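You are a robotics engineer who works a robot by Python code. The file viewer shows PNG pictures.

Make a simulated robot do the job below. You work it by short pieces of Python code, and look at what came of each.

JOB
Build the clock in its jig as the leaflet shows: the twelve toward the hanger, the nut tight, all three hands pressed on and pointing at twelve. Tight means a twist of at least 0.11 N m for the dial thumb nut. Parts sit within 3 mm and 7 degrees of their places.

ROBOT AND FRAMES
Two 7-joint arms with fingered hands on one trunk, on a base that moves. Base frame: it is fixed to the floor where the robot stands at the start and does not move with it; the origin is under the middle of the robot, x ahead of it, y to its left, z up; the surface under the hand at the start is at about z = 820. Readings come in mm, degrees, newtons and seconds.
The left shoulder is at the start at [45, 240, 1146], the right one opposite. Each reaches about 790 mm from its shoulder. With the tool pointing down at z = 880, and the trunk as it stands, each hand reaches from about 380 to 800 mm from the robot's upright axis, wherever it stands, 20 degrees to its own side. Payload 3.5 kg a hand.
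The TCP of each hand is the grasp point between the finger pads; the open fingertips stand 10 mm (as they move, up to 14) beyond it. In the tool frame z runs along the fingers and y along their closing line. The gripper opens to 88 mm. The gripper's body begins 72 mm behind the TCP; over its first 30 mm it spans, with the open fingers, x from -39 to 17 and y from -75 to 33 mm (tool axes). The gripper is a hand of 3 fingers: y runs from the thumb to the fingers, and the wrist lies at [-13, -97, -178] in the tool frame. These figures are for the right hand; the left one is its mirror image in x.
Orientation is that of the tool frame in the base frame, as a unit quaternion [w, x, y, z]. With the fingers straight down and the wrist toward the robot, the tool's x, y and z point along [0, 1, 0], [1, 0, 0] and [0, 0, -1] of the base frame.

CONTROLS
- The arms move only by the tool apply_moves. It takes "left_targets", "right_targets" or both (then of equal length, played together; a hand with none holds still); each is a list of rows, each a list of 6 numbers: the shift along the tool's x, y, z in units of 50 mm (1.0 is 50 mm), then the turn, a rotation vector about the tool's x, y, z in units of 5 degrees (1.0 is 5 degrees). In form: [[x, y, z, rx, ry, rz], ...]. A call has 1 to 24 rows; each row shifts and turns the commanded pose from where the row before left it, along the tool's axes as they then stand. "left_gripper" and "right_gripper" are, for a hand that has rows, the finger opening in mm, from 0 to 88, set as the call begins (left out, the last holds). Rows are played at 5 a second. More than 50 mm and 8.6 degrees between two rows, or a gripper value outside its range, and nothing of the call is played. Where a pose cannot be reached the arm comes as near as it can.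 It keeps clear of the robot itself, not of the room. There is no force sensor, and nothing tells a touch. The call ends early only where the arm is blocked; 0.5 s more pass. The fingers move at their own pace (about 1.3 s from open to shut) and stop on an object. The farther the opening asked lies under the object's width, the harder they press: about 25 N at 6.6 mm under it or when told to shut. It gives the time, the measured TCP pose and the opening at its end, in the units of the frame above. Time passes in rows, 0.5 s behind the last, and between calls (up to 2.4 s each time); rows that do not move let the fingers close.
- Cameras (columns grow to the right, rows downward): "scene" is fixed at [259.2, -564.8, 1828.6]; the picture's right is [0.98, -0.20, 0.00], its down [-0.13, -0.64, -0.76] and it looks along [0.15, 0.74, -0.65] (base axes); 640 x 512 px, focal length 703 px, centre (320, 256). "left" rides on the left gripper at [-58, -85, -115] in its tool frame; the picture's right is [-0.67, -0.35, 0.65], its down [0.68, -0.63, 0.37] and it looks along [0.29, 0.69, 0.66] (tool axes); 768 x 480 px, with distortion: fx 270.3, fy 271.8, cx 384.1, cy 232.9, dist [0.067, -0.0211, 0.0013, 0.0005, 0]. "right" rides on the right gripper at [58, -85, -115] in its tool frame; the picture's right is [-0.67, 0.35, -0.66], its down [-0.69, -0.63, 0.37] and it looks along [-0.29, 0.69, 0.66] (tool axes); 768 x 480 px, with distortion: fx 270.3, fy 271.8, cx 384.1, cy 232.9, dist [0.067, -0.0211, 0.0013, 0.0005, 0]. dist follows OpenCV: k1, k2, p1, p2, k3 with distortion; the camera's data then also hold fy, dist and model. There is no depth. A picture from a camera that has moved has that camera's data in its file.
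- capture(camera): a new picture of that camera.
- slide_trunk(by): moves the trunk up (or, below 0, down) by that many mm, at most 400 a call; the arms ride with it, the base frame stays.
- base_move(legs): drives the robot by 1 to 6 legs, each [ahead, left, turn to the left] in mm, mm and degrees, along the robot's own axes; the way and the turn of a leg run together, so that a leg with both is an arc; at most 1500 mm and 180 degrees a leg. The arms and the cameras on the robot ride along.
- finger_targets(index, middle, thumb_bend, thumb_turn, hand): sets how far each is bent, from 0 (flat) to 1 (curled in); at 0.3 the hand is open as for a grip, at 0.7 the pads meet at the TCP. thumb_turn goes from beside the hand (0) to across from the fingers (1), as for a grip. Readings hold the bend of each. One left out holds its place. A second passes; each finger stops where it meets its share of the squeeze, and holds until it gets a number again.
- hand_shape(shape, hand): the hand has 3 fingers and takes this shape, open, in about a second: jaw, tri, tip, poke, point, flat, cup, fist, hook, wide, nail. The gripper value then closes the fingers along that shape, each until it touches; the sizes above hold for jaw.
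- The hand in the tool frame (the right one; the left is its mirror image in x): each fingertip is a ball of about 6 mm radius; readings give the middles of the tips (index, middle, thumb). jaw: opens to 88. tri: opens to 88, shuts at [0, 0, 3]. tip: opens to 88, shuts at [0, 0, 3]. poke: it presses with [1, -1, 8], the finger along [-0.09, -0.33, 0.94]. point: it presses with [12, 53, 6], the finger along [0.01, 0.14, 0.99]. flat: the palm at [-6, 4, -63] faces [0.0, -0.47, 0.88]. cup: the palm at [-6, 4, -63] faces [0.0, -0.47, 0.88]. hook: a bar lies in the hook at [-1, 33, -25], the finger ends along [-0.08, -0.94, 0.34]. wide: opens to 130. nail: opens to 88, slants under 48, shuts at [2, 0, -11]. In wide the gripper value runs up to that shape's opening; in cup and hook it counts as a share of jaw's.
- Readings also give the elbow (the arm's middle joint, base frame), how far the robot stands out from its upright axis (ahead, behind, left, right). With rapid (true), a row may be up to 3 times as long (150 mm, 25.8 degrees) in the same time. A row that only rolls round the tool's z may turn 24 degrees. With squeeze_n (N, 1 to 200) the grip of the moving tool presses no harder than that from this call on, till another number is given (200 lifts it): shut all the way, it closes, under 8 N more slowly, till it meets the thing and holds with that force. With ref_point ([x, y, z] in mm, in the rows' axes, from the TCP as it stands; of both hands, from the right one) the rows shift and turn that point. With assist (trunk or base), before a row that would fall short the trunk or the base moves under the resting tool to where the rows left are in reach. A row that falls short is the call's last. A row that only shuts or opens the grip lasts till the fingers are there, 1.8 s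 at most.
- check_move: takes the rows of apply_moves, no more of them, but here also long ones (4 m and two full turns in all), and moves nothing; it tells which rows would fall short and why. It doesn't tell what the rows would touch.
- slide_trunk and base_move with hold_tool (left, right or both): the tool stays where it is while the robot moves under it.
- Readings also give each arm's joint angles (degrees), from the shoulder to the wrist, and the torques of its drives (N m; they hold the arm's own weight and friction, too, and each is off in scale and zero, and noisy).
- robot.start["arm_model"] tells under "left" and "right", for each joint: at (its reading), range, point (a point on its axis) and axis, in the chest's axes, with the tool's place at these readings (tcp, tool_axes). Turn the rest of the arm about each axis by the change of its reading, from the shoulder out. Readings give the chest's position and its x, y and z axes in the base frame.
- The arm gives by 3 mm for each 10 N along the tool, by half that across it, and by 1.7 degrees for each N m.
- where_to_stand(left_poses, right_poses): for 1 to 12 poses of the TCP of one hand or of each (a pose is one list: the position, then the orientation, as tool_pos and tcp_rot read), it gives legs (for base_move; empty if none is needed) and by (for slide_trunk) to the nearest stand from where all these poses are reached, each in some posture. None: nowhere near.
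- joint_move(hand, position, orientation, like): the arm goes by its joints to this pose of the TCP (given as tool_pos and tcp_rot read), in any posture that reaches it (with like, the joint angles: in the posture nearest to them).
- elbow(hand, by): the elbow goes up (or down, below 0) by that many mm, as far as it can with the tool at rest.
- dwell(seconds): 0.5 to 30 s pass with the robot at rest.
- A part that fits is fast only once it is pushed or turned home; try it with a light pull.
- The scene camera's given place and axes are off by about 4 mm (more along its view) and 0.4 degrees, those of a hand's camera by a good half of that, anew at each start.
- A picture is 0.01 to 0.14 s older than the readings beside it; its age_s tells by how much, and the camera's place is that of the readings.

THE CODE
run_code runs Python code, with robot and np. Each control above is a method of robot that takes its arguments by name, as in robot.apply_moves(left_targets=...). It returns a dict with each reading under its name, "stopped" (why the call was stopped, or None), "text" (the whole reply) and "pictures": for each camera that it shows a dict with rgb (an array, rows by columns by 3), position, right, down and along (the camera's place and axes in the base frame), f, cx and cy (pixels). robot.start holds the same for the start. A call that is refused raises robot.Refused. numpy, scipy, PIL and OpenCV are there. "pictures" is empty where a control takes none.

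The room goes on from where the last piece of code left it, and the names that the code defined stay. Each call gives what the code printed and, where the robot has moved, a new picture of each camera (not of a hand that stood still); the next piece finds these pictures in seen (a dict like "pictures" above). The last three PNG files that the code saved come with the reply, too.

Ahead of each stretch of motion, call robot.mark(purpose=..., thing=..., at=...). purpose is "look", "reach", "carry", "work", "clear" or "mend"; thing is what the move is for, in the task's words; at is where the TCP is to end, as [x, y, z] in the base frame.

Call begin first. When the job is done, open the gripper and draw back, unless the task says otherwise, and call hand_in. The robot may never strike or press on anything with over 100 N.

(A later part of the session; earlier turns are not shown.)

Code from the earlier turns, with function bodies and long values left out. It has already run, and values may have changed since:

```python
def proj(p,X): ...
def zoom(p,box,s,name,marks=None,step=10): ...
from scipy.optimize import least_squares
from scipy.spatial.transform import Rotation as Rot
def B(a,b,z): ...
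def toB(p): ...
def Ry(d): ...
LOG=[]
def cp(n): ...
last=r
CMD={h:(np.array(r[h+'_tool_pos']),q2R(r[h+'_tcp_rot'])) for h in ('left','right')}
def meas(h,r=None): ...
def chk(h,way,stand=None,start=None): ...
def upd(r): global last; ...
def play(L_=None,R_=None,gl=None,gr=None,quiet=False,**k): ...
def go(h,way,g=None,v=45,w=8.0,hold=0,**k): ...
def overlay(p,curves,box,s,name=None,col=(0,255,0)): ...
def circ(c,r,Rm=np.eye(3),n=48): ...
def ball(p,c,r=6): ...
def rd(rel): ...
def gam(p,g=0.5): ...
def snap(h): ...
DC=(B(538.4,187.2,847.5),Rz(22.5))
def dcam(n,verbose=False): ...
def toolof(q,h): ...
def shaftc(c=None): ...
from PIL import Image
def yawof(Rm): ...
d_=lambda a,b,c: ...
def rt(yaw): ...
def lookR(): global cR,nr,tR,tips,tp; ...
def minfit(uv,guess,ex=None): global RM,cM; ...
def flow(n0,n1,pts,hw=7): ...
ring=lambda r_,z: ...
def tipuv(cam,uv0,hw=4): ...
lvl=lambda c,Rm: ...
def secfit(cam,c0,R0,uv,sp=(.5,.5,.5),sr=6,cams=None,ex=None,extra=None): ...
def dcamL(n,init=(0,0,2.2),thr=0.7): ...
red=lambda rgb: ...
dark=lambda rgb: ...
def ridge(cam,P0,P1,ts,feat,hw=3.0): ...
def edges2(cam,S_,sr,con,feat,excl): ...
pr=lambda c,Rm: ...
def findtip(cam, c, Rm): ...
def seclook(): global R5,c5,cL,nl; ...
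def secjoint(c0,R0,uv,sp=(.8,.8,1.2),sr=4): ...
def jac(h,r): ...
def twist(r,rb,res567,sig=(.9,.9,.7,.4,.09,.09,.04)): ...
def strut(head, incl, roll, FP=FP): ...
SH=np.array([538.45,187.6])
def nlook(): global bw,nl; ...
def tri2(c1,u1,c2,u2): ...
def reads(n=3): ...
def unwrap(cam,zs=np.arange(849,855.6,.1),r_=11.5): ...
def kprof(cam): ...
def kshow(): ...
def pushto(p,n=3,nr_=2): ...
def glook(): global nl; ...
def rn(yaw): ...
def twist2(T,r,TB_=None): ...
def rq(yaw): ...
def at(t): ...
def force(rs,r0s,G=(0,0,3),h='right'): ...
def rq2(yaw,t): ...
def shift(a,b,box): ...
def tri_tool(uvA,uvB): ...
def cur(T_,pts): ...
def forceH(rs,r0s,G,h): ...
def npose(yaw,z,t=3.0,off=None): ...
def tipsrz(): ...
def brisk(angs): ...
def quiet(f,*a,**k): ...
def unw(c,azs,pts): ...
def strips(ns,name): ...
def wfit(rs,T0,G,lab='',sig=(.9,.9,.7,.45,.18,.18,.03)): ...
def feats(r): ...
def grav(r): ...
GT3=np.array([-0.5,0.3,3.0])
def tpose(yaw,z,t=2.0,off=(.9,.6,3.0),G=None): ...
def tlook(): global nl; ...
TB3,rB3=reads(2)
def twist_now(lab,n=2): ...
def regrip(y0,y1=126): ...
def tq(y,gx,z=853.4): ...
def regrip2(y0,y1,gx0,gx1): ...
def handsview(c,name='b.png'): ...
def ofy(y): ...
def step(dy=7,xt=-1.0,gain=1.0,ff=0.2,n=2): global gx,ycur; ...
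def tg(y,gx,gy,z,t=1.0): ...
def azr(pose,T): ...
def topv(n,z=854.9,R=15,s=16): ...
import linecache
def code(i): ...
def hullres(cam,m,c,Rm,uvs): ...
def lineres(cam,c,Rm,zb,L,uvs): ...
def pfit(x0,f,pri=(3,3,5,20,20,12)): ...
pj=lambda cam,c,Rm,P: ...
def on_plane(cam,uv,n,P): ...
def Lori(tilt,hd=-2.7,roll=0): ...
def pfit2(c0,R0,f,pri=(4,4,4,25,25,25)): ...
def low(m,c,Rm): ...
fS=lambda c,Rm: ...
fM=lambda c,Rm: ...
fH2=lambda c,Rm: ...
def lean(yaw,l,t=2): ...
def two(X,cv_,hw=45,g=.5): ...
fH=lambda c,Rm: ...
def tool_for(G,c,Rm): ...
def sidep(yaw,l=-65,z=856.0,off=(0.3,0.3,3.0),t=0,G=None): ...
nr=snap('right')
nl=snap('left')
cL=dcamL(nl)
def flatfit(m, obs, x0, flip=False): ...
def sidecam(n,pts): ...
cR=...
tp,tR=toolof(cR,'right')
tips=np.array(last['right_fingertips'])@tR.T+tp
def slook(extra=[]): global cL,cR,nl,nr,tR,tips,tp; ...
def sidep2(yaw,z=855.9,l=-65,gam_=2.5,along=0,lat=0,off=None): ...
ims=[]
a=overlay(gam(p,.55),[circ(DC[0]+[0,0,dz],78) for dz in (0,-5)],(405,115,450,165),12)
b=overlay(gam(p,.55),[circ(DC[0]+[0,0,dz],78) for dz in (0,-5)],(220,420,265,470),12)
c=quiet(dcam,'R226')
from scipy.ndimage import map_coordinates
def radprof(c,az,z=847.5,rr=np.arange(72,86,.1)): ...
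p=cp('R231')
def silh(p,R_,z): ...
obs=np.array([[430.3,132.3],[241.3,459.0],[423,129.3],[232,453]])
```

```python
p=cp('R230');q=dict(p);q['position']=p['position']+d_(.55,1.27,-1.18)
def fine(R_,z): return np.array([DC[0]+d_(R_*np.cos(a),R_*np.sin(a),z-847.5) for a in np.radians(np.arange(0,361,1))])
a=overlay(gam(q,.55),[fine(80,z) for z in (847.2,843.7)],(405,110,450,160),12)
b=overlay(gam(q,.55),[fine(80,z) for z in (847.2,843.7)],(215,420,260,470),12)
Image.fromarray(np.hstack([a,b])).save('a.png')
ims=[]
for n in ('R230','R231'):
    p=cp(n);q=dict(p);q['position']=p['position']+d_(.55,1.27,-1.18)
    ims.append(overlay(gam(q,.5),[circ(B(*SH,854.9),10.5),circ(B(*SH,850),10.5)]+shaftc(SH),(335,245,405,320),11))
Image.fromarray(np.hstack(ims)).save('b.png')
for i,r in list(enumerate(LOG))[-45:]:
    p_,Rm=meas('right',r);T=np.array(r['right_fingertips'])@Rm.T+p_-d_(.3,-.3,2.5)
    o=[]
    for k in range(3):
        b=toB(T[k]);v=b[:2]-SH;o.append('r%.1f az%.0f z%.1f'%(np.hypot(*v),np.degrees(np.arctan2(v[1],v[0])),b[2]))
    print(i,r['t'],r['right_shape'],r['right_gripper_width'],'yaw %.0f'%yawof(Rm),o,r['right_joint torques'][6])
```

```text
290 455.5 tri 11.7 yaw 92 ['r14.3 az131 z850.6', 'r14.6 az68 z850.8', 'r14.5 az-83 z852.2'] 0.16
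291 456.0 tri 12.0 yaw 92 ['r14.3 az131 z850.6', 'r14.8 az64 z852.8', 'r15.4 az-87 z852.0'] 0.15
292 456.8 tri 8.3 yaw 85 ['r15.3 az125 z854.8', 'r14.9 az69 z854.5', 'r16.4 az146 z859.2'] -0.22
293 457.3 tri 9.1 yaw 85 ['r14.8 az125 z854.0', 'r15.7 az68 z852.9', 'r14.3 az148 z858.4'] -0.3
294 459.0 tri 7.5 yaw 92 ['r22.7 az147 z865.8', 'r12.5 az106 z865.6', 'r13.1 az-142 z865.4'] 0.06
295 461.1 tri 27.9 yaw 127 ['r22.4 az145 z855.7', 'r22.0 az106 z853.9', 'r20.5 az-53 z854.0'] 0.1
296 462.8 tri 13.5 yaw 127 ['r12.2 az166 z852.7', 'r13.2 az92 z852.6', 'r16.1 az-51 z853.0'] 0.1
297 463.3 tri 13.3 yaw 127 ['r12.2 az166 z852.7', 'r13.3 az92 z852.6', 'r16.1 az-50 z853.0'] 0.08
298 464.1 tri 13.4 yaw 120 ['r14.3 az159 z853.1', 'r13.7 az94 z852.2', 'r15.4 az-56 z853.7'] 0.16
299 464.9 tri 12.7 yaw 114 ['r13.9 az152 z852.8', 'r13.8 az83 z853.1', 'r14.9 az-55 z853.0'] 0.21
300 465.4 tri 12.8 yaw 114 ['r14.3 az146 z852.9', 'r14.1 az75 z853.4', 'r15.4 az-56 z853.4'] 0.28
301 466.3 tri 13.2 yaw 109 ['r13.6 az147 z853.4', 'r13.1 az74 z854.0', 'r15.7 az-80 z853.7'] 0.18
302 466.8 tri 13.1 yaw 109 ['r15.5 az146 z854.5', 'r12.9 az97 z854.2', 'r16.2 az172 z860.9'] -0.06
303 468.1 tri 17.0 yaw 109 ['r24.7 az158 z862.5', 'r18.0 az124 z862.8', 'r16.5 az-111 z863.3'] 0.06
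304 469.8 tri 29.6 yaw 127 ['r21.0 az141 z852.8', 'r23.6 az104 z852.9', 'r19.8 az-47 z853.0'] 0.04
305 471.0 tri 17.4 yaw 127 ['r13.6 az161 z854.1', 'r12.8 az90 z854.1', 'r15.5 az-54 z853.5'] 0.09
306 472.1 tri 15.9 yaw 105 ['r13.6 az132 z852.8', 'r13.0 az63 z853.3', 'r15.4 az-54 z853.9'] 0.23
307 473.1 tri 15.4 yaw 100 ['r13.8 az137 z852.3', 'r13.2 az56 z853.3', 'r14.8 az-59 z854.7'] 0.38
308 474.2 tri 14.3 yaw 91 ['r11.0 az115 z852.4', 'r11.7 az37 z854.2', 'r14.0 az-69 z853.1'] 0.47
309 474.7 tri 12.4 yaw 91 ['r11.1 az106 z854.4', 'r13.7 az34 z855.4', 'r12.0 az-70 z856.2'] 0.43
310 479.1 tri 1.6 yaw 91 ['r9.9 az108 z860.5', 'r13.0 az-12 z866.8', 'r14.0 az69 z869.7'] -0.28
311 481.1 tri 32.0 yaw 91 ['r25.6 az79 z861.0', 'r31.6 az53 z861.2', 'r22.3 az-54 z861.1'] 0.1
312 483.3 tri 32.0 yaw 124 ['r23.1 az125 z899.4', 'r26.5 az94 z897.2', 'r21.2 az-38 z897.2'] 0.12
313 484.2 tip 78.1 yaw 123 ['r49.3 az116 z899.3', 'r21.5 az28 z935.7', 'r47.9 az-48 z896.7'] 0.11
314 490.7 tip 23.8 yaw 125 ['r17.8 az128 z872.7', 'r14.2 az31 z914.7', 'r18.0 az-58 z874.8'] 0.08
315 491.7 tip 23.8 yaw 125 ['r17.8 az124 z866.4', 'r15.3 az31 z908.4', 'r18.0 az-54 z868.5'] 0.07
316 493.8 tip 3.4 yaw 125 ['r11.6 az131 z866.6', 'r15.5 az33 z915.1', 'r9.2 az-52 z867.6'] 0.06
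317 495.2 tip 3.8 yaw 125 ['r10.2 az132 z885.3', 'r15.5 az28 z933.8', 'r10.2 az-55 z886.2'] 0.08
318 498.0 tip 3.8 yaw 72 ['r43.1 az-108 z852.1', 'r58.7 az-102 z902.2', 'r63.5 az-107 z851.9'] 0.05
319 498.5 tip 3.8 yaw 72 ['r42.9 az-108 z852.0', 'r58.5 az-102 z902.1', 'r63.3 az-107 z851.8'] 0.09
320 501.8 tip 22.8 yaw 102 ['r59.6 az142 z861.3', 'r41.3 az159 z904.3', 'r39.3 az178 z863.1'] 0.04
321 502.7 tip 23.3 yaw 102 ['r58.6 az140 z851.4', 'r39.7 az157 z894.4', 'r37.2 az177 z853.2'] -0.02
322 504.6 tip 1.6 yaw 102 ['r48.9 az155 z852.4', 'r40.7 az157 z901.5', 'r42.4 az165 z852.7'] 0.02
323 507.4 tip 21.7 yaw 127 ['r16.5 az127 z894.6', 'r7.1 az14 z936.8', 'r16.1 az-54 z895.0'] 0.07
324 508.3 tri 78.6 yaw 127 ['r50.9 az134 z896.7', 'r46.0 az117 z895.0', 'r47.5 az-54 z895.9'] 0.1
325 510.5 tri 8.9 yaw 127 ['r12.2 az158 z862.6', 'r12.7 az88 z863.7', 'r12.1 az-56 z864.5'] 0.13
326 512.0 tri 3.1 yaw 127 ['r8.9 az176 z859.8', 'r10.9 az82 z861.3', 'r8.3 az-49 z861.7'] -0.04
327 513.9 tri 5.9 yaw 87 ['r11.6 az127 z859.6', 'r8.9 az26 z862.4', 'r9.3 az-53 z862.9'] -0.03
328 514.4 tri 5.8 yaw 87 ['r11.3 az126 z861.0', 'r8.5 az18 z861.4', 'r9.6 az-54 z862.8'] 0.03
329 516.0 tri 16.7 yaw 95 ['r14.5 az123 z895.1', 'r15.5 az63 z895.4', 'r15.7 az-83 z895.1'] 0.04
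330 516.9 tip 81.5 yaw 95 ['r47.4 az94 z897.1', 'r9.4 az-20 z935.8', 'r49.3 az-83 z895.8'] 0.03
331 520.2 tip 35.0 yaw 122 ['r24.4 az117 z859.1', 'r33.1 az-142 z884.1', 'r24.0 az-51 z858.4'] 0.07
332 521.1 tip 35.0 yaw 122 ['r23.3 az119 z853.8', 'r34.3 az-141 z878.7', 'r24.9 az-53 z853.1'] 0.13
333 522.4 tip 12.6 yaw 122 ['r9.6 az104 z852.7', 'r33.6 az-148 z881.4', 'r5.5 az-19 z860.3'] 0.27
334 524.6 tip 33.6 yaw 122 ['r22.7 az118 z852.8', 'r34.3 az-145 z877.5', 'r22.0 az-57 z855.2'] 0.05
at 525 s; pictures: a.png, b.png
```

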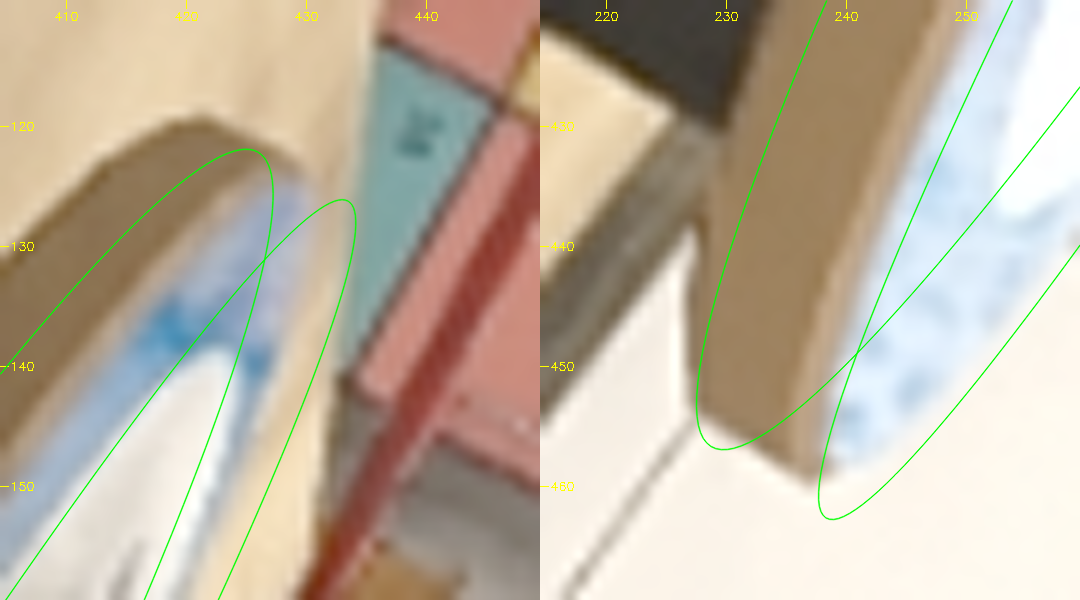

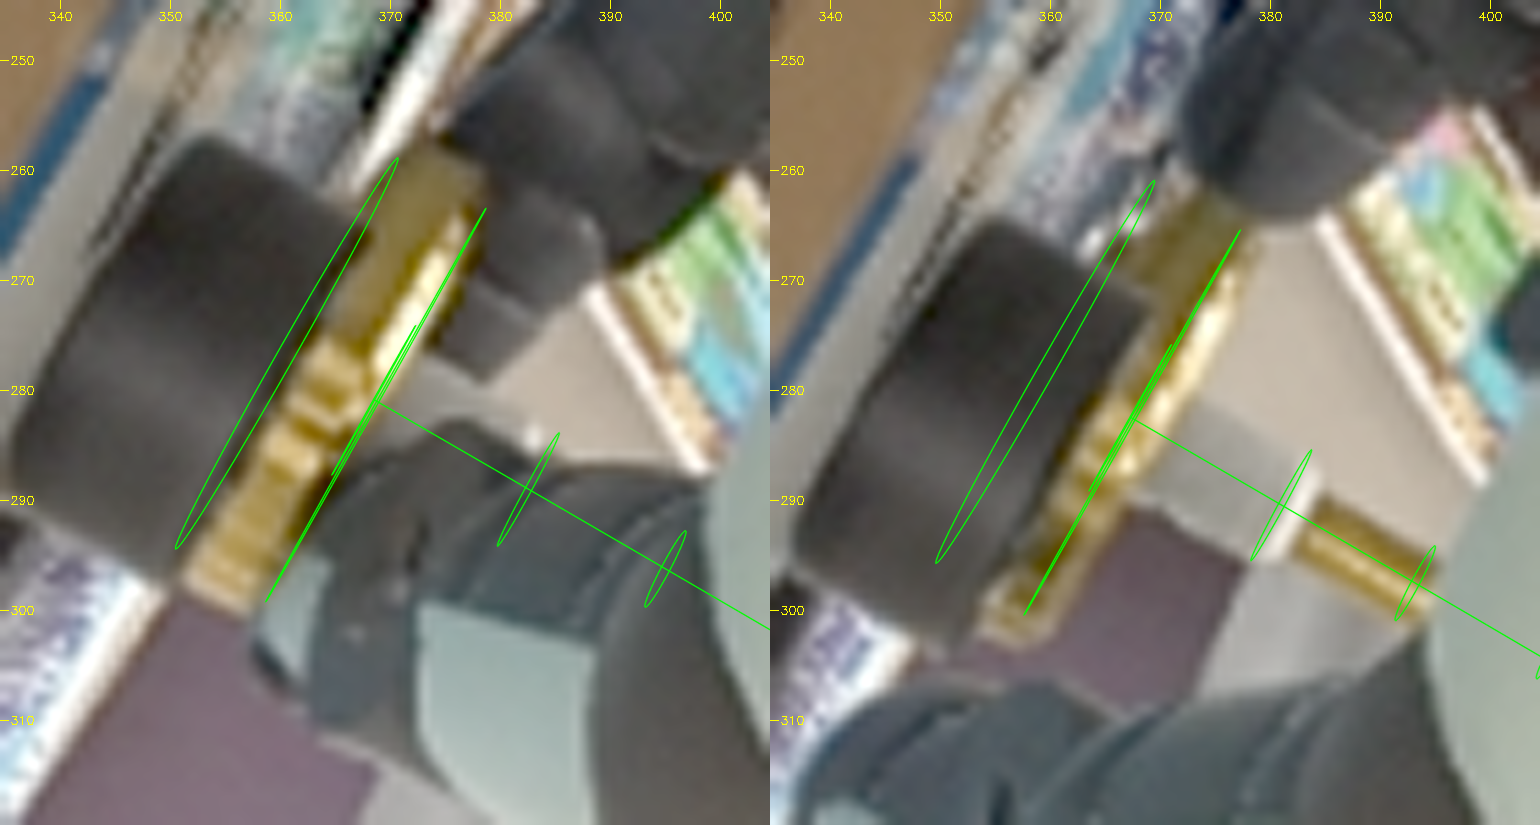

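```python
for i in list(range(270,310)):
    r=LOG[i]
    p_,Rm=meas('right',r);T=np.array(r['right_fingertips'])@Rm.T+p_-d_(.3,-.3,2.5)
    o=[]
    for k in range(3):
        b=toB(T[k]);v=b[:2]-SH;o.append('%.0f/%.0f/%.0f'%(np.hypot(*v),np.degrees(np.arctan2(v[1],v[0])),b[2]-800))
    wfit([r],TB3.mean(0)+grav(r)-grav(rB3),GT3,'%d t%.1f %s w%.1f y%.0f %s'%(i,r['t'],r['right_shape'],r['right_gripper_width'],yawof(Rm),' '.join(o)))
```

```text
270 t430.7 tri w12.9 y104 15/127/55 14/60/54 14/-63/55 dtau [-1.29 -0.68 -1.21  0.84  0.29 -0.29  0.18] F [-3.2 -0.8 -1.5] twist cw 0.119 +- 0.062 chi [-0.1 -0.1  0.2 -0.2  0.1 -0.1 -0.   0.  -0. ]
271 t431.9 tri w13.0 y91 14/118/54 14/49/53 15/-74/53 dtau [-2.34 -1.96 -0.71  1.75  0.85 -0.29  0.22] F [-5.5 -0.1 -1.1] twist cw 0.077 +- 0.063 chi [ 0.8 -0.1 -0.5  0.5 -0.6  0.   0.1  0.   0.1]
272 t432.4 tri w13.0 y91 13/123/53 14/48/53 15/-78/54 dtau [-1.73 -2.27 -1.13  1.51  0.78 -0.36  0.21] F [-5.2 -0.2 -1.5] twist cw 0.079 +- 0.063 chi [ 0.   0.4 -0.1  0.7 -0.6  0.2  0.  -0.   0.1]
273 t434.1 tri w25.7 y129 19/156/53 17/110/52 21/-57/53 dtau [ 0.29  0.11 -0.47 -0.02 -0.08 -0.02 -0.01] F [ 0.2 -0.1 -0.3] twist cw -0.000 +- 0.064 chi [-0.5 -0.   0.5 -0.1  0.1 -0.1 -0.  -0.  -0. ]
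274 t436.1 tri w15.2 y129 15/176/53 13/117/53 15/-63/53 dtau [ 0.05  0.44 -0.15 -0.83 -0.4   0.15 -0.09] F [ 2.6  0.7 -1.5] twist cw 0.016 +- 0.064 chi [-0.1  0.2  0.   0.3 -0.1  0.1  0.  -0.   0. ]
275 t437.4 tri w14.7 y114 15/159/54 14/90/54 15/-70/55 dtau [-0.06 -0.72 -0.06 -0.13 -0.02  0.23  0.02] F [ 0.5  1.6 -1.2] twist cw 0.071 +- 0.063 chi [-0.2  0.2  0.   0.1  0.   0.1 -0.  -0.  -0. ]
276 t437.9 tri w14.4 y114 14/142/55 13/69/54 15/-64/54 dtau [-1.99 -1.39 -1.42  2.12  0.66 -0.67  0.26] F [-7.1 -2.  -0.7] twist cw 0.044 +- 0.063 chi [-0.  -0.4  0.1 -0.7  0.4 -0.2 -0.   0.  -0.1]
277 t438.7 tri w14.6 y109 14/126/53 13/67/55 15/-67/54 dtau [-2.48 -1.61 -1.68  2.02  0.88 -0.83  0.18] F [-7.6 -2.3 -0.8] twist cw -0.073 +- 0.062 chi [ 0.4 -0.4  0.1  0.3 -0.5 -0.1  0.1  0.1  0.1]
278 t439.5 tri w13.7 y104 15/132/53 12/63/53 14/-67/55 dtau [-2.37 -2.3  -1.36  2.09  1.   -0.59  0.18] F [-7.3 -0.8 -1. ] twist cw -0.054 +- 0.062 chi [ 0.4 -0.2 -0.   0.6 -0.7 -0.1  0.1  0.1  0.1]
279 t442.1 tri w24.2 y133 20/170/53 15/126/54 22/-60/54 dtau [-0.66  0.11 -0.56 -0.44 -0.08 -0.02 -0.01] F [ 0.3  0.1 -1.4] twist cw 0.022 +- 0.065 chi [ 0.1 -0.1  0.3  0.6 -0.5  0.   0.1  0.1  0.1]
280 t444.4 tri w9.9 y129 14/-157/58 12/119/57 9/-111/58 dtau [-3.08  0.47 -2.99 -1.9  -1.48  0.39 -0.21] F [  5.7   3.4 -11.7] twist cw 0.122 +- 0.064 chi [-0.3 -0.3  0.7 -0.1 -0.2 -0.2  0.   0.   0. ]
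281 t444.9 tri w9.8 y129 14/-157/58 12/119/57 9/-111/58 dtau [-3.27  0.47 -2.43 -1.77 -1.54  0.33 -0.15] F [  5.4   2.9 -11.3] twist cw 0.173 +- 0.064 chi [-0.1 -0.1 -0.  -0.4  0.2 -0.1 -0.  -0.  -0.1]
282 t446.8 tri w34.7 y129 29/155/61 26/126/60 13/-91/61 dtau [-3.48  8.26 -3.88 -5.62 -3.91 -0.82 -0.62] F [ 15.3  -5.3 -12.7] twist cw -0.149 +- 0.064 chi [ 0.5 -1.   0.1 -0.5 -0.2 -0.3  0.1  0.1  0.1]
283 t448.3 tri w30.9 y129 22/157/64 20/119/62 23/-59/63 dtau [-0.64  0.19 -0.31 -0.25 -0.03 -0.05 -0.  ] F [ 0.  -0.1 -0.9] twist cw 0.004 +- 0.064 chi [ 0.3 -0.2  0.   0.4 -0.4 -0.   0.1  0.1  0.1]
284 t449.5 tri w27.1 y127 20/152/53 20/109/53 20/-55/52 dtau [-0.01  0.18 -0.42 -0.09 -0.07 -0.13  0.04] F [-0.3 -0.8 -0.2] twist cw 0.023 +- 0.064 chi [-0.3  0.1  0.3  0.   0.  -0.  -0.  -0.  -0. ]
285 t451.4 tri w13.2 y127 15/166/52 14/97/52 15/-56/53 dtau [-1.59 -0.67 -0.8   0.1  -0.32 -0.07 -0.11] F [ 0.1  1.2 -3.9] twist cw -0.089 +- 0.064 chi [ 0.1 -0.1 -0.3 -0.3  0.2 -0.  -0.  -0.  -0. ]
286 t452.3 tri w12.6 y120 15/160/52 14/95/52 15/-60/52 dtau [-0.6  -0.01 -0.61  0.47 -0.08 -0.17  0.02] F [-1.1 -0.5 -1.1] twist cw -0.006 +- 0.063 chi [-0.1 -0.3  0.1 -0.7  0.4 -0.1 -0.  -0.  -0.1]
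287 t453.2 tri w12.6 y114 14/152/51 14/86/52 16/-64/53 dtau [-0.79  1.59 -0.37 -0.93 -0.38 -0.06 -0.11] F [ 2.1 -0.7 -1.3] twist cw -0.034 +- 0.063 chi [ 0.6 -0.6  0.   0.2 -0.5 -0.2  0.1  0.1  0.1]
288 t454.0 tri w11.7 y107 14/144/50 13/77/52 15/-74/53 dtau [-1.47  0.18 -1.05 -0.6  -0.33 -0.05  0.07] F [ 0.7  0.2 -3.6] twist cw 0.159 +- 0.062 chi [ 0.1  0.  -0.1 -0.   0.   0.  -0.   0.   0. ]
289 t454.7 tri w11.7 y100 14/137/51 13/70/52 15/-81/53 dtau [-0.27  0.8  -0.72 -0.16 -0.16 -0.03  0.07] F [ 0.2 -0.6 -0.9] twist cw 0.120 +- 0.062 chi [-0.2 -0.4  0.4 -0.4  0.2 -0.2 -0.   0.  -0. ]
290 t455.5 tri w11.7 y92 14/131/51 15/68/51 14/-83/52 dtau [-0.15  1.23 -0.42 -0.51 -0.22  0.05  0.08] F [ 1.1 -0.6 -0.6] twist cw 0.155 +- 0.062 chi [-0.  -0.5  0.3 -0.4  0.2 -0.3  0.   0.1 -0. ]
291 t456.0 tri w12.0 y92 14/131/51 15/64/53 15/-87/52 dtau [-0.49  0.78 -0.15 -0.29 -0.06  0.07  0.07] F [ 0.5 -0.1 -0.5] twist cw 0.112 +- 0.062 chi [ 0.4 -0.5  0.  -0.2 -0.1 -0.2  0.   0.1  0. ]
292 t456.8 tri w8.3 y85 15/125/55 15/69/54 16/146/59 dtau [-0.07  6.57 -1.58 -3.95 -1.37 -1.07 -0.31] F [ 6.9 -8.2 -0.4] twist cw 0.012 +- 0.063 chi [ 0.2 -0.4  0.2 -0.1 -0.1 -0.2  0.   0.1  0. ]
293 t457.3 tri w9.1 y85 15/125/54 16/68/53 14/148/58 dtau [-0.24  6.63 -2.14 -4.37 -1.51 -1.22 -0.39] F [ 7.8 -8.3 -1.7] twist cw -0.045 +- 0.063 chi [-0.1 -0.2  0.3  0.1 -0.3 -0.2  0.   0.   0. ]
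294 t459.0 tri w7.5 y92 23/147/66 13/106/66 13/-142/65 dtau [-0.52 -0.65  0.44 -0.34  0.09  0.02 -0.03] F [ 0.3  0.8 -0.5] twist cw -0.029 +- 0.063 chi [ 0.5  0.4 -0.6  0.8 -0.6  0.3  0.1 -0.   0.1]
295 t461.1 tri w27.9 y127 22/145/56 22/106/54 20/-53/54 dtau [ 0.21  0.67 -0.36  0.16 -0.14  0.05  0.01] F [ 0.4 -0.2 -0.2] twist cw 0.034 +- 0.064 chi [-0.3 -0.5  0.4 -0.8  0.3 -0.2 -0.  -0.  -0.1]
296 t462.8 tri w13.5 y127 12/166/53 13/92/53 16/-51/53 dtau [-0.52 -0.05 -0.37  0.02 -0.1  -0.05  0.01] F [-0.2 -0.  -1.1] twist cw 0.021 +- 0.064 chi [-0.  -0.  -0.  -0.1  0.1 -0.  -0.  -0.  -0. ]
297 t463.3 tri w13.3 y127 12/166/53 13/92/53 16/-50/53 dtau [-0.58  0.37 -0.87 -0.32 -0.14 -0.15 -0.01] F [ 0.  -0.6 -1.4] twist cw -0.000 +- 0.064 chi [-0.1 -0.2  0.5  0.3 -0.3 -0.1  0.   0.   0.1]
298 t464.1 tri w13.4 y120 14/159/53 14/94/52 15/-56/54 dtau [-1.08 -0.6  -0.61  0.08  0.07  0.13  0.07] F [-0.7  1.2 -2.2] twist cw 0.102 +- 0.063 chi [ 0.2 -0.2  0.1  0.1 -0.2 -0.1  0.   0.   0.1]
299 t464.9 tri w12.7 y114 14/152/53 14/83/53 15/-55/53 dtau [-1.34 -1.01 -1.31  0.67  0.29 -0.28  0.12] F [-3.1 -0.3 -2. ] twist cw 0.050 +- 0.063 chi [-0.2 -0.1  0.4  0.2 -0.3 -0.   0.   0.   0. ]
300 t465.4 tri w12.8 y114 14/146/53 14/75/53 15/-56/53 dtau [-1.8  -1.58 -1.18  0.9   0.45 -0.41  0.19] F [-4.4 -0.7 -1.8] twist cw 0.080 +- 0.062 chi [ 0.   0.3 -0.   0.4 -0.2  0.1  0.  -0.   0.1]
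301 t466.3 tri w13.2 y109 14/147/53 13/74/54 16/-80/54 dtau [-1.85  0.25 -1.31  0.72  0.06 -0.31  0.1 ] F [-2.3 -1.  -2.2] twist cw 0.048 +- 0.062 chi [ 0.3 -0.8  0.1 -0.6  0.1 -0.4  0.   0.1 -0. ]
302 t466.8 tri w13.1 y109 15/146/54 13/97/54 16/172/61 dtau [-0.61  5.58 -0.84 -3.32 -1.26 -0.92 -0.15] F [ 5.1 -8.   0.2] twist cw 0.012 +- 0.062 chi [ 0.7 -0.1 -0.2  0.8 -0.7  0.   0.1  0.1  0.2]
303 t468.1 tri w17.0 y109 25/158/63 18/124/63 17/-111/63 dtau [ 0.08 -0.12  0.05 -0.11  0.04 -0.02 -0.03] F [0.1 0.  0.1] twist cw -0.031 +- 0.062 chi [ 0.   0.1  0.   0.3 -0.2  0.1  0.  -0.   0. ]
304 t469.8 tri w29.6 y127 21/141/53 24/104/53 20/-47/53 dtau [-1.96 -0.8  -1.89 -0.26 -0.3  -0.08 -0.05] F [-0.3  1.1 -5.4] twist cw -0.001 +- 0.064 chi [-0.2 -0.1  0.6  0.3 -0.4 -0.   0.   0.   0.1]
305 t471.0 tri w17.4 y127 14/161/54 13/90/54 15/-54/53 dtau [-1.39 -1.71 -0.55  0.86  0.47  0.25  0.  ] F [-2.2  2.8 -2.4] twist cw -0.014 +- 0.064 chi [ 0.4 -0.6  0.3  0.2 -0.5 -0.2  0.1  0.1  0.1]
306 t472.1 tri w15.9 y105 14/132/53 13/63/53 15/-54/54 dtau [-1.66 -1.8  -0.26  1.68  0.73 -0.1   0.14] F [-4.5  1.  -0.6] twist cw 0.003 +- 0.062 chi [ 0.7 -0.4 -0.3  0.  -0.3 -0.1  0.1  0.1  0.1]
307 t473.1 tri w15.4 y100 14/137/52 13/56/53 15/-59/55 dtau [-1.83 -2.3  -1.24  2.52  0.96 -0.24  0.3 ] F [-6.9  0.5 -1. ] twist cw 0.103 +- 0.062 chi [ 0.1 -0.5  0.3 -0.3 -0.1 -0.3  0.   0.1  0. ]
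308 t474.2 tri w14.3 y91 11/115/52 12/37/54 14/-69/53 dtau [-2.04 -4.58 -0.97  4.05  1.52 -0.18  0.38] F [-10.1   1.8  -0.6] twist cw 0.072 +- 0.063 chi [-0.  -0.1  0.2  0.1 -0.2 -0.1  0.   0.   0. ]
309 t474.7 tri w12.4 y91 11/106/54 14/34/55 12/-70/56 dtau [-2.46 -5.47 -0.71  4.37  1.66 -0.15  0.34] F [-10.7   2.9  -1.1] twist cw -0.011 +- 0.063 chi [ 0.3  0.1 -0.2  0.4 -0.4  0.1  0.1  0.   0.1]
at 525 s; pictures: none, as the robot has not moved
```

```python
G3=np.array([0,-0.15,2.6])
def sidep3(yaw,z=852.4,l=-60,gam_=-3.5,along=-0.5,lat=0,off=(-.5,-.4,2.4)):
    a=d_(np.cos(np.radians(yaw-90)),np.sin(np.radians(yaw-90)),0);R_=Rot.from_rotvec(-a*np.radians(gam_)).as_matrix()@rd(yaw)@Ry(l)
    P_=B(SH[0],SH[1],z)+d_(*off)+a*along+np.cross([0,0,1.],a)*lat
    return P_-R_@G3,R_
for y in (124,110,96):
    p_,R_=sidep3(y);t_=p_-d_(-.5,-.4,2.4)
    print(y,'cam',toB(t_+R_@[58,-85,-115]),'idx',toB(t_+R_@[0,14.4,2.9]),'thumb',toB(t_+R_@[0,-14.6,2.3]),'wrist',toB(t_+R_@[-13,-97,-178]))
chk('right',[sidep3(122),sidep3(110),sidep3(96)])
```

```text
124 cam [477.21  43.51 855.77] idx [530.12 199.51 853.14] thumb [545.89 175.21 851.67] wrist [471.28  18.21 947.86]
110 cam [444.17  62.6  855.77] idx [533.25 201.17 853.14] thumb [542.67 173.78 851.67] wrist [432.3   39.49 947.86]
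96 cam [416.73  89.12 855.77] idx [536.69 202.03 853.14] thumb [539.2  173.17 851.67] wrist [399.62  69.57 947.86]
every row is in reach
right fingertips at the last pose, as now bent (base frame): [[417.0, 395.0, 854.0], [400.0, 356.0, 880.0], [437.0, 355.0, 852.0]]
at 525 s; pictures: scene
```

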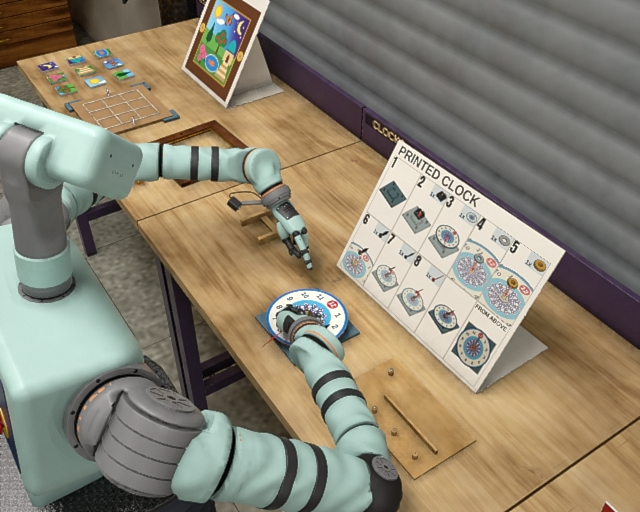

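```python
robot.mark(purpose='reach',thing='dial thumb nut',at=list(sidep3(122)[0]))
T0s=np.array(last['right_joint torques']);r0s=last
play(R_=[sidep3(122,z=853.4),sidep3(122),sidep3(122)],gr=27)
def slook2():
    global nr,nl,cL,cR,tp,tR,tips
    nr=snap('right');nl=snap('left');cL=dcamL(nl);p=cp(nr);q=dict(p);q['position']=p['position']+d_(0.55,1.27,-1.18);cR=q
    tp,tR=toolof(cR,'right');tips=np.array(last['right_fingertips'])@tR.T+tp;o=[]
    for k in (0,2):
        b=toB(tips[k]);v=b[:2]-SH;o.append('r%.1f az%.0f z%.1f'%(np.hypot(*v),np.degrees(np.arctan2(v[1],v[0])),b[2]))
    print(nr,nl,o,last['right_fingertips'],last['right_bend'],last['right_gripper_width'],'err',toB(meas('right')[0]-CMD['right'][0]),'dtau',(np.array(last['right_joint torques'])-T0s).round(2))
    Image.fromarray(overlay(gam(cR,.55),[ball(cR,tips[k],6) for k in (0,2)]+[circ(B(*SH,854.9),11.6)],(325,235,410,330),11)).save('a.png')
    Image.fromarray(zoom(gam(cL,.6),(405,105,495,185),11,None)).save('b.png')
slook2()
```

```text
t 525.7 chest [24.7, 127.3, 1149.0]
right [426.5 373.3 856. ] B [535.93 184.48 856.  ] err [ 0.83 -1.09 -0.11] rot err [-0.13 -0.05 -0.06] w 23.5 
   q [61.3, 38.3, -74.5, 101.0, 56.2, -13.2, -56.0] el [433.8, -89.6, 1013.2] tips [[-0.4, 20.5, 3.6], [-6.4, -3.0, -39.7], [-1.9, -20.0, 3.6]]
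L186 dial at [538.62 185.85 849.23] [ 0.03 -0.08  0.17] n 11 rms 0.10
R232 L186 ['r19.1 az117 z854.6', 'r21.6 az-52 z853.5'] [[-0.4, 20.5, 3.6], [-6.4, -3.0, -39.7], [-1.9, -20.0, 3.6]] [0.56, 0.93, 0.6, 1.0] 23.5 err [ 0.35 -1.32 -0.11] dtau [-1.35  1.19 -0.53 -1.    0.05 -0.4   0.15]
at 526 s; pictures: scene, right, a.png, b.png
```

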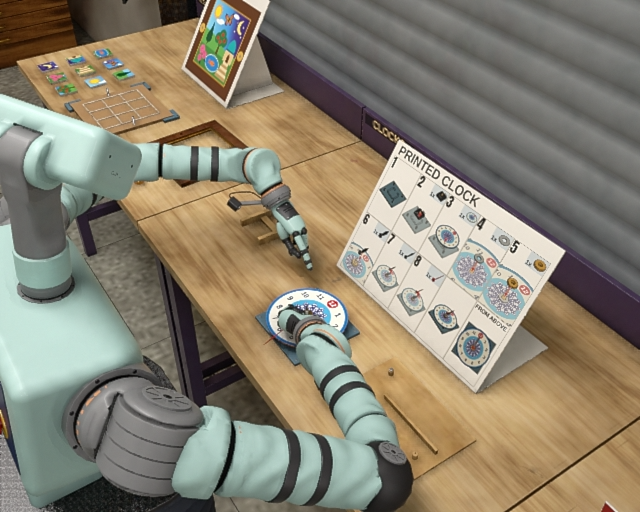

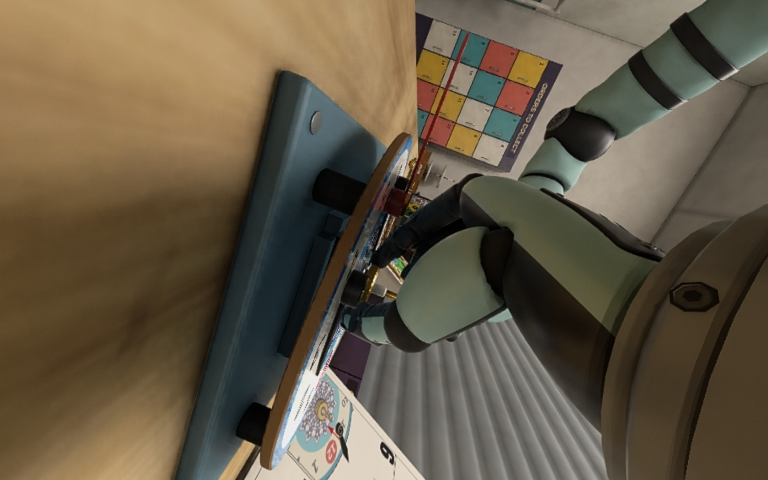

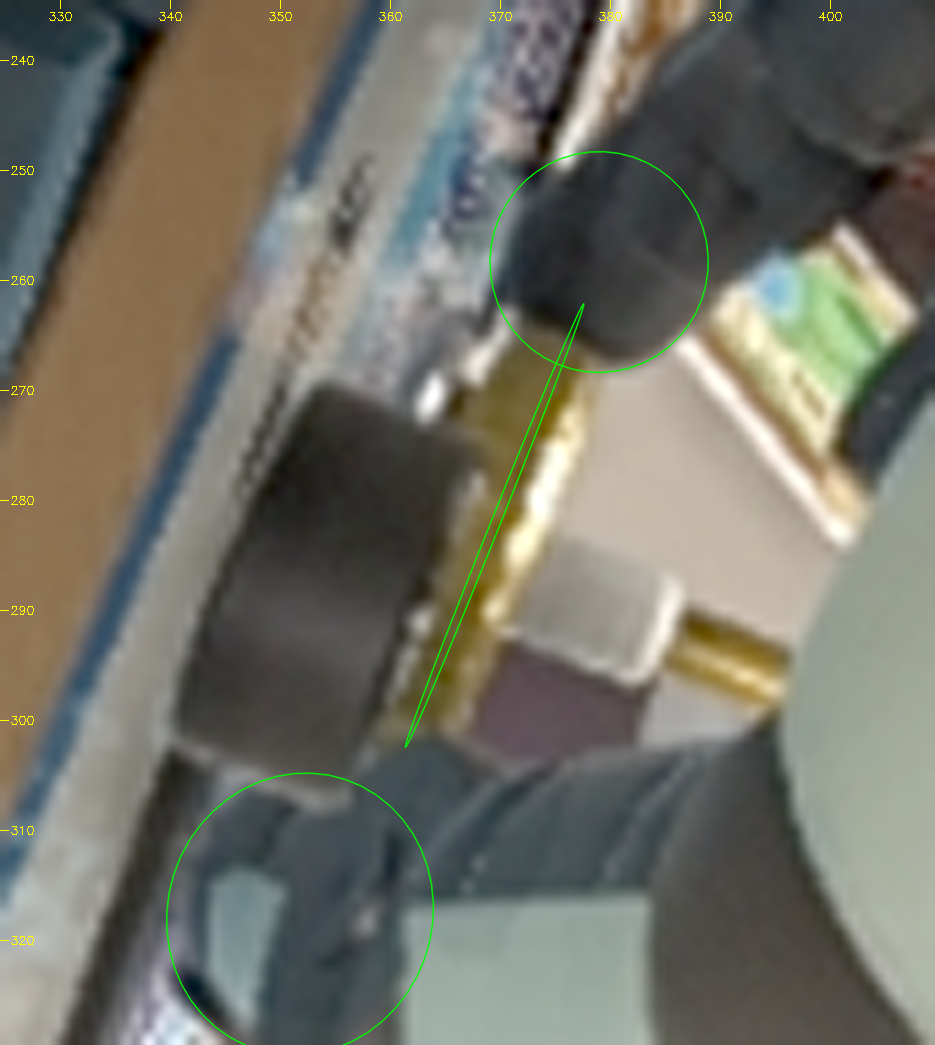

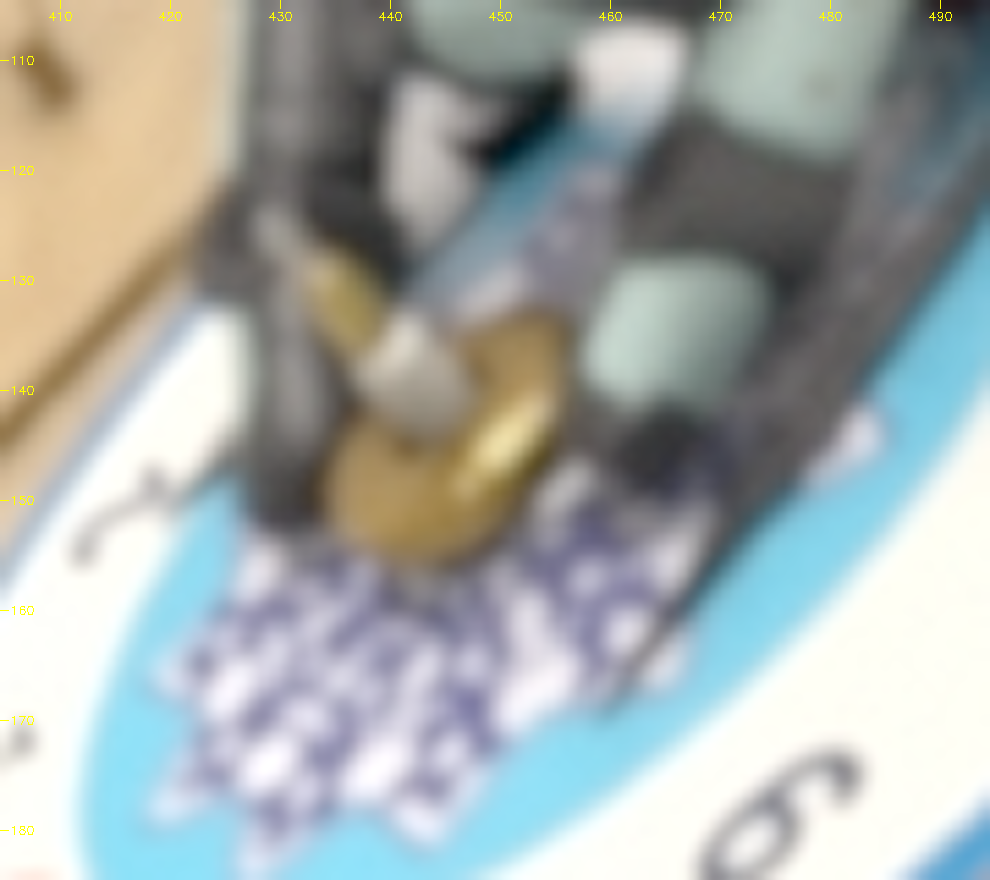

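```python
SP=dict(along=-2.6,lat=0.9,z=852.6)
play(R_=[sidep3(122,**SP)],quiet=True)
robot.mark(purpose='work',thing='dial thumb nut',at=list(sidep3(100,**SP)[0]))
play(R_=[sidep3(122,**SP)]*3,gr=15,squeeze_n=25)
slook2()
```

```text
t 528.1 chest [21.8, 123.0, 1149.5]
right [422.5 366.2 857.6] B [529.55 179.42 857.6 ] err [-1.22 -7.02  1.29] rot err [ 0.2   0.23 -0.06] w 13.6 
   q [60.2, 38.7, -73.7, 102.3, 55.6, -14.0, -55.5] el [431.1, -96.1, 1013.5] tips [[1.6, 3.8, 1.1], [-7.2, -1.8, -46.3], [1.2, -9.4, 0.9]]
L187 dial at [538.79 186.67 848.77] [-0.63 -0.32  0.45] n 13 rms 0.14
R233 L187 ['r12.4 az-160 z855.4', 'r16.0 az-107 z855.0'] [[1.6, 3.8, 1.1], [-7.2, -1.8, -46.3], [1.2, -9.4, 0.9]] [0.72, 0.98, 0.63, 1.0] 13.6 err [-3.78 -6.04  1.29] dtau [ 1.73 -0.11  1.55 -3.55 -0.41 -0.45 -0.15]
at 528 s; pictures: scene, right, left, a.png, b.png
```

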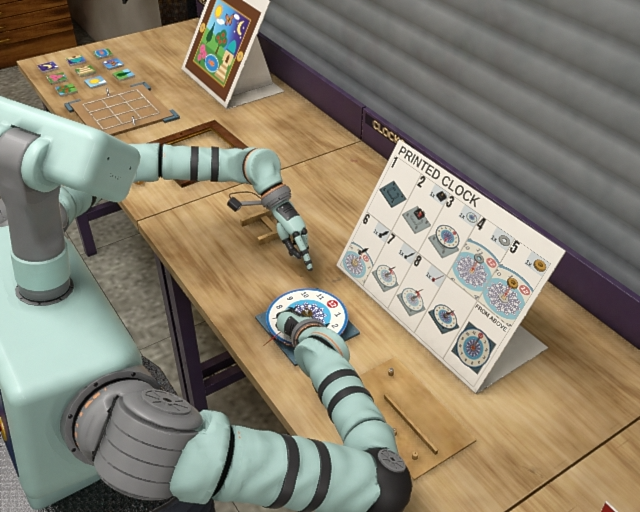

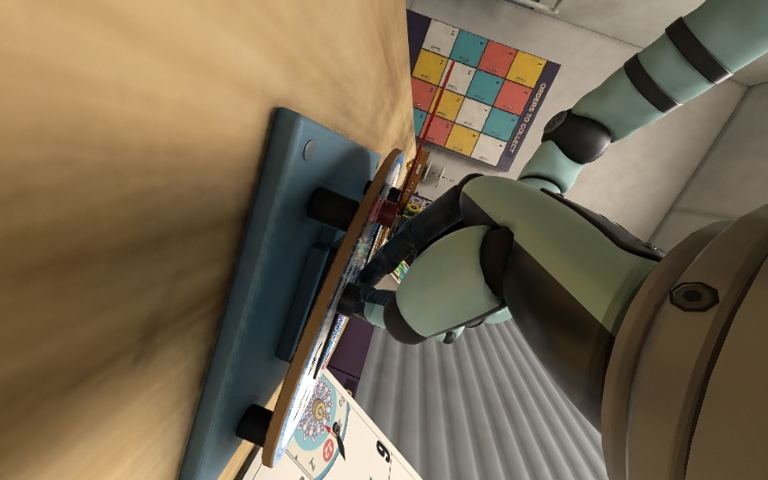

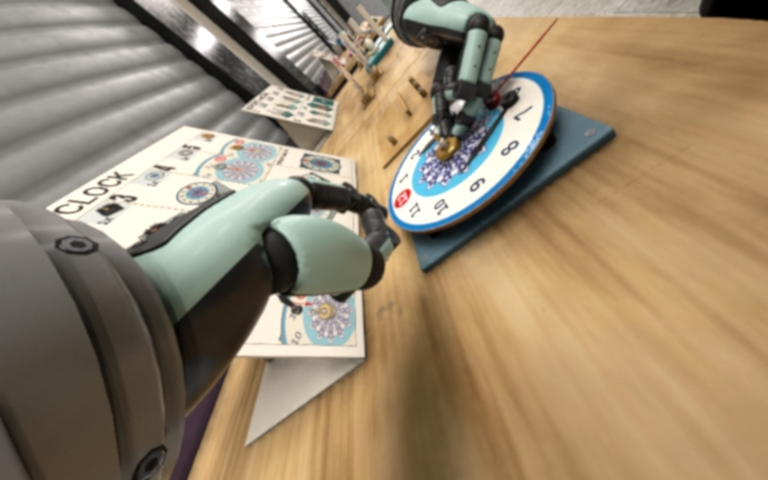

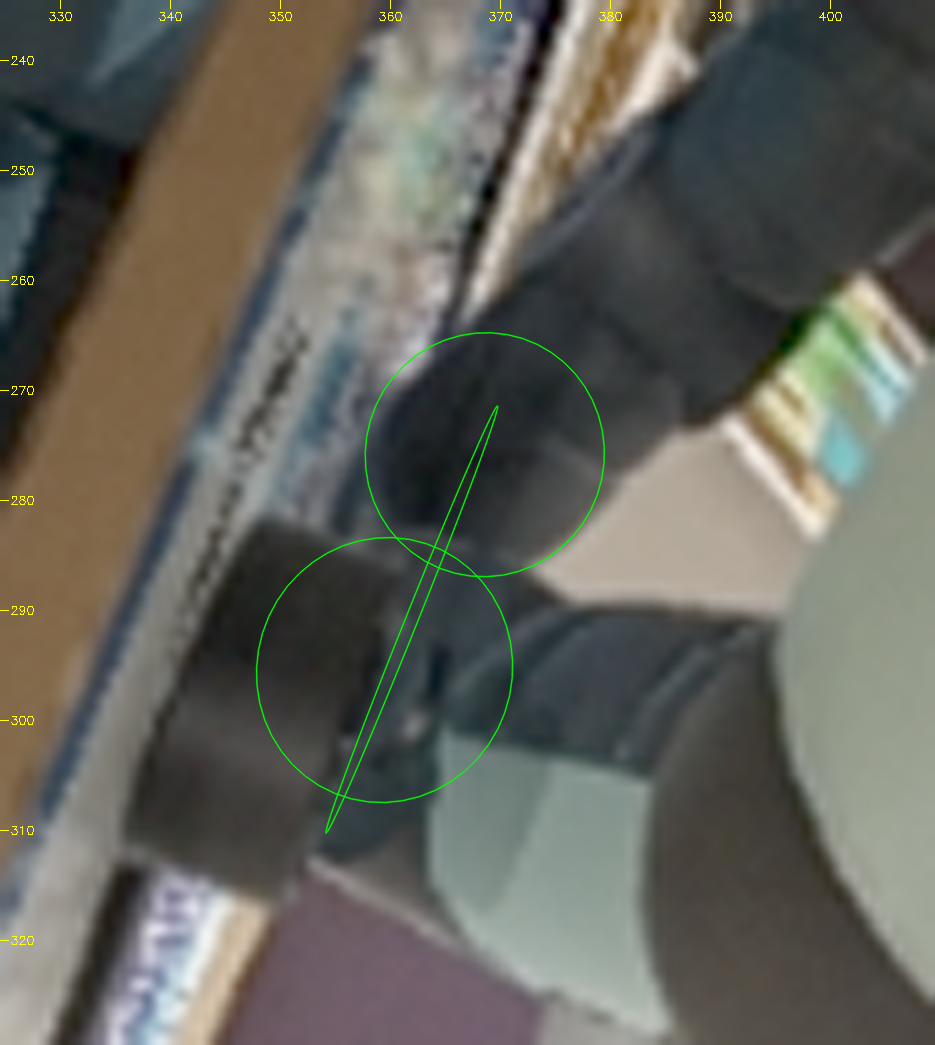

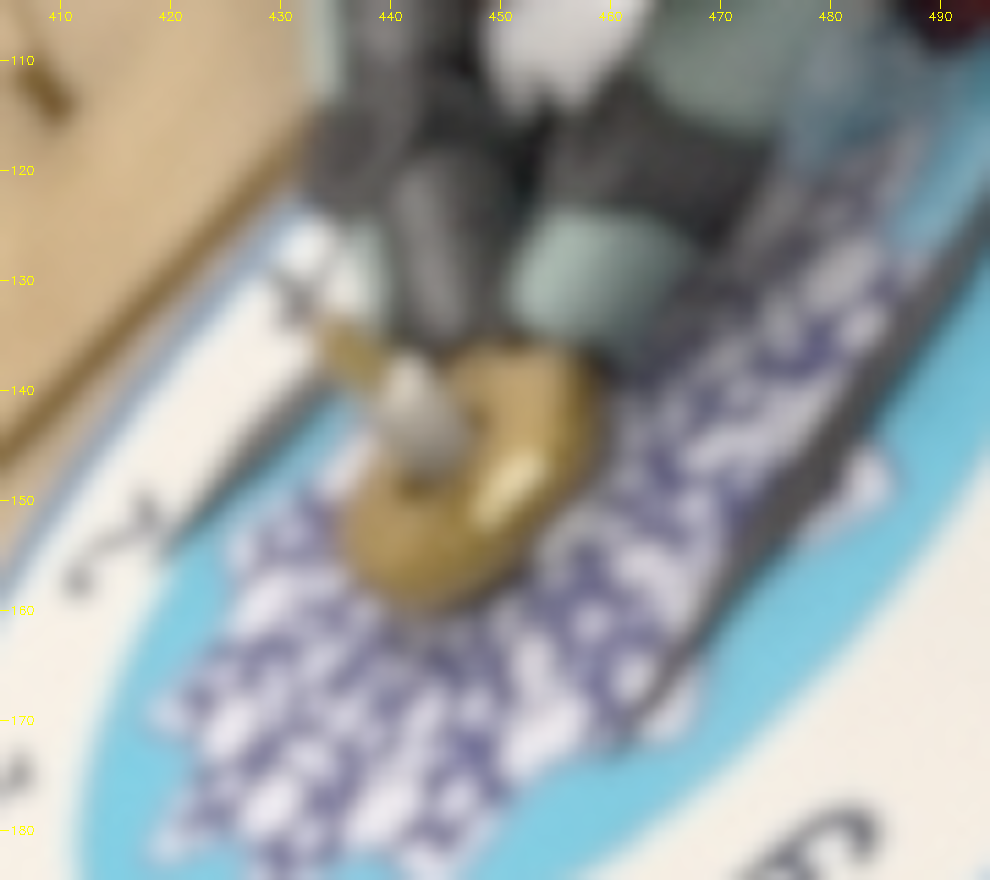

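```python
robot.mark(purpose='mend',thing='dial thumb nut',at=list(tq(127,-1.2,895)[0]))
way=[sidep3(122,along=-10,lat=0,z=857),sidep3(122,along=-12,z=872,l=-56,gam_=-3),sidep3(124,along=-6,z=890,l=-35,gam_=0),tq(127,-1.2,893)]
go('right',way,g=22,v=15,w=8.4)
r=robot.hand_shape(shape='tri',hand='right');upd(r)
lookR()
Image.fromarray(zoom(gam(cR,.7),(200,130,520,430),3,None)).save('a.png')
```

```text
t 530.8 chest [23.8, 128.1, 1149.3]
right [427.3 376.2 897.8] B [537.77 186.86 897.8 ] err [-0.13 -0.72 -1.49] rot err [0.09 0.4  0.13] w 22.7 
   q [91.4, 20.2, -80.9, 59.3, 151.2, -82.2, -56.7] el [439.7, 60.9, 1125.9] tips [[0.6, 17.4, 2.5], [-7.2, -2.8, -40.2], [-0.2, -16.9, 2.0]]
R234 dial seen at [539.46 186.14 847.25] twelve 0.82 tilt [0.28 0.06] n 11 rms 0.15
R234 PT [537.06 187.72 893.68] idx [505.59 219.89 893.26] thumb [566.88 148.56 894.07] shaft in tool [-0.98 -1.01  2.99] cmd-true [ 1.08 -0.18  2.62] yaw 126.8 w 79.8 [[5.9, 44.6, 4.2], [-7.3, 44.9, 4.5], [-0.4, -49.2, 1.7]]
at 532 s; pictures: scene, right, left, a.png
```

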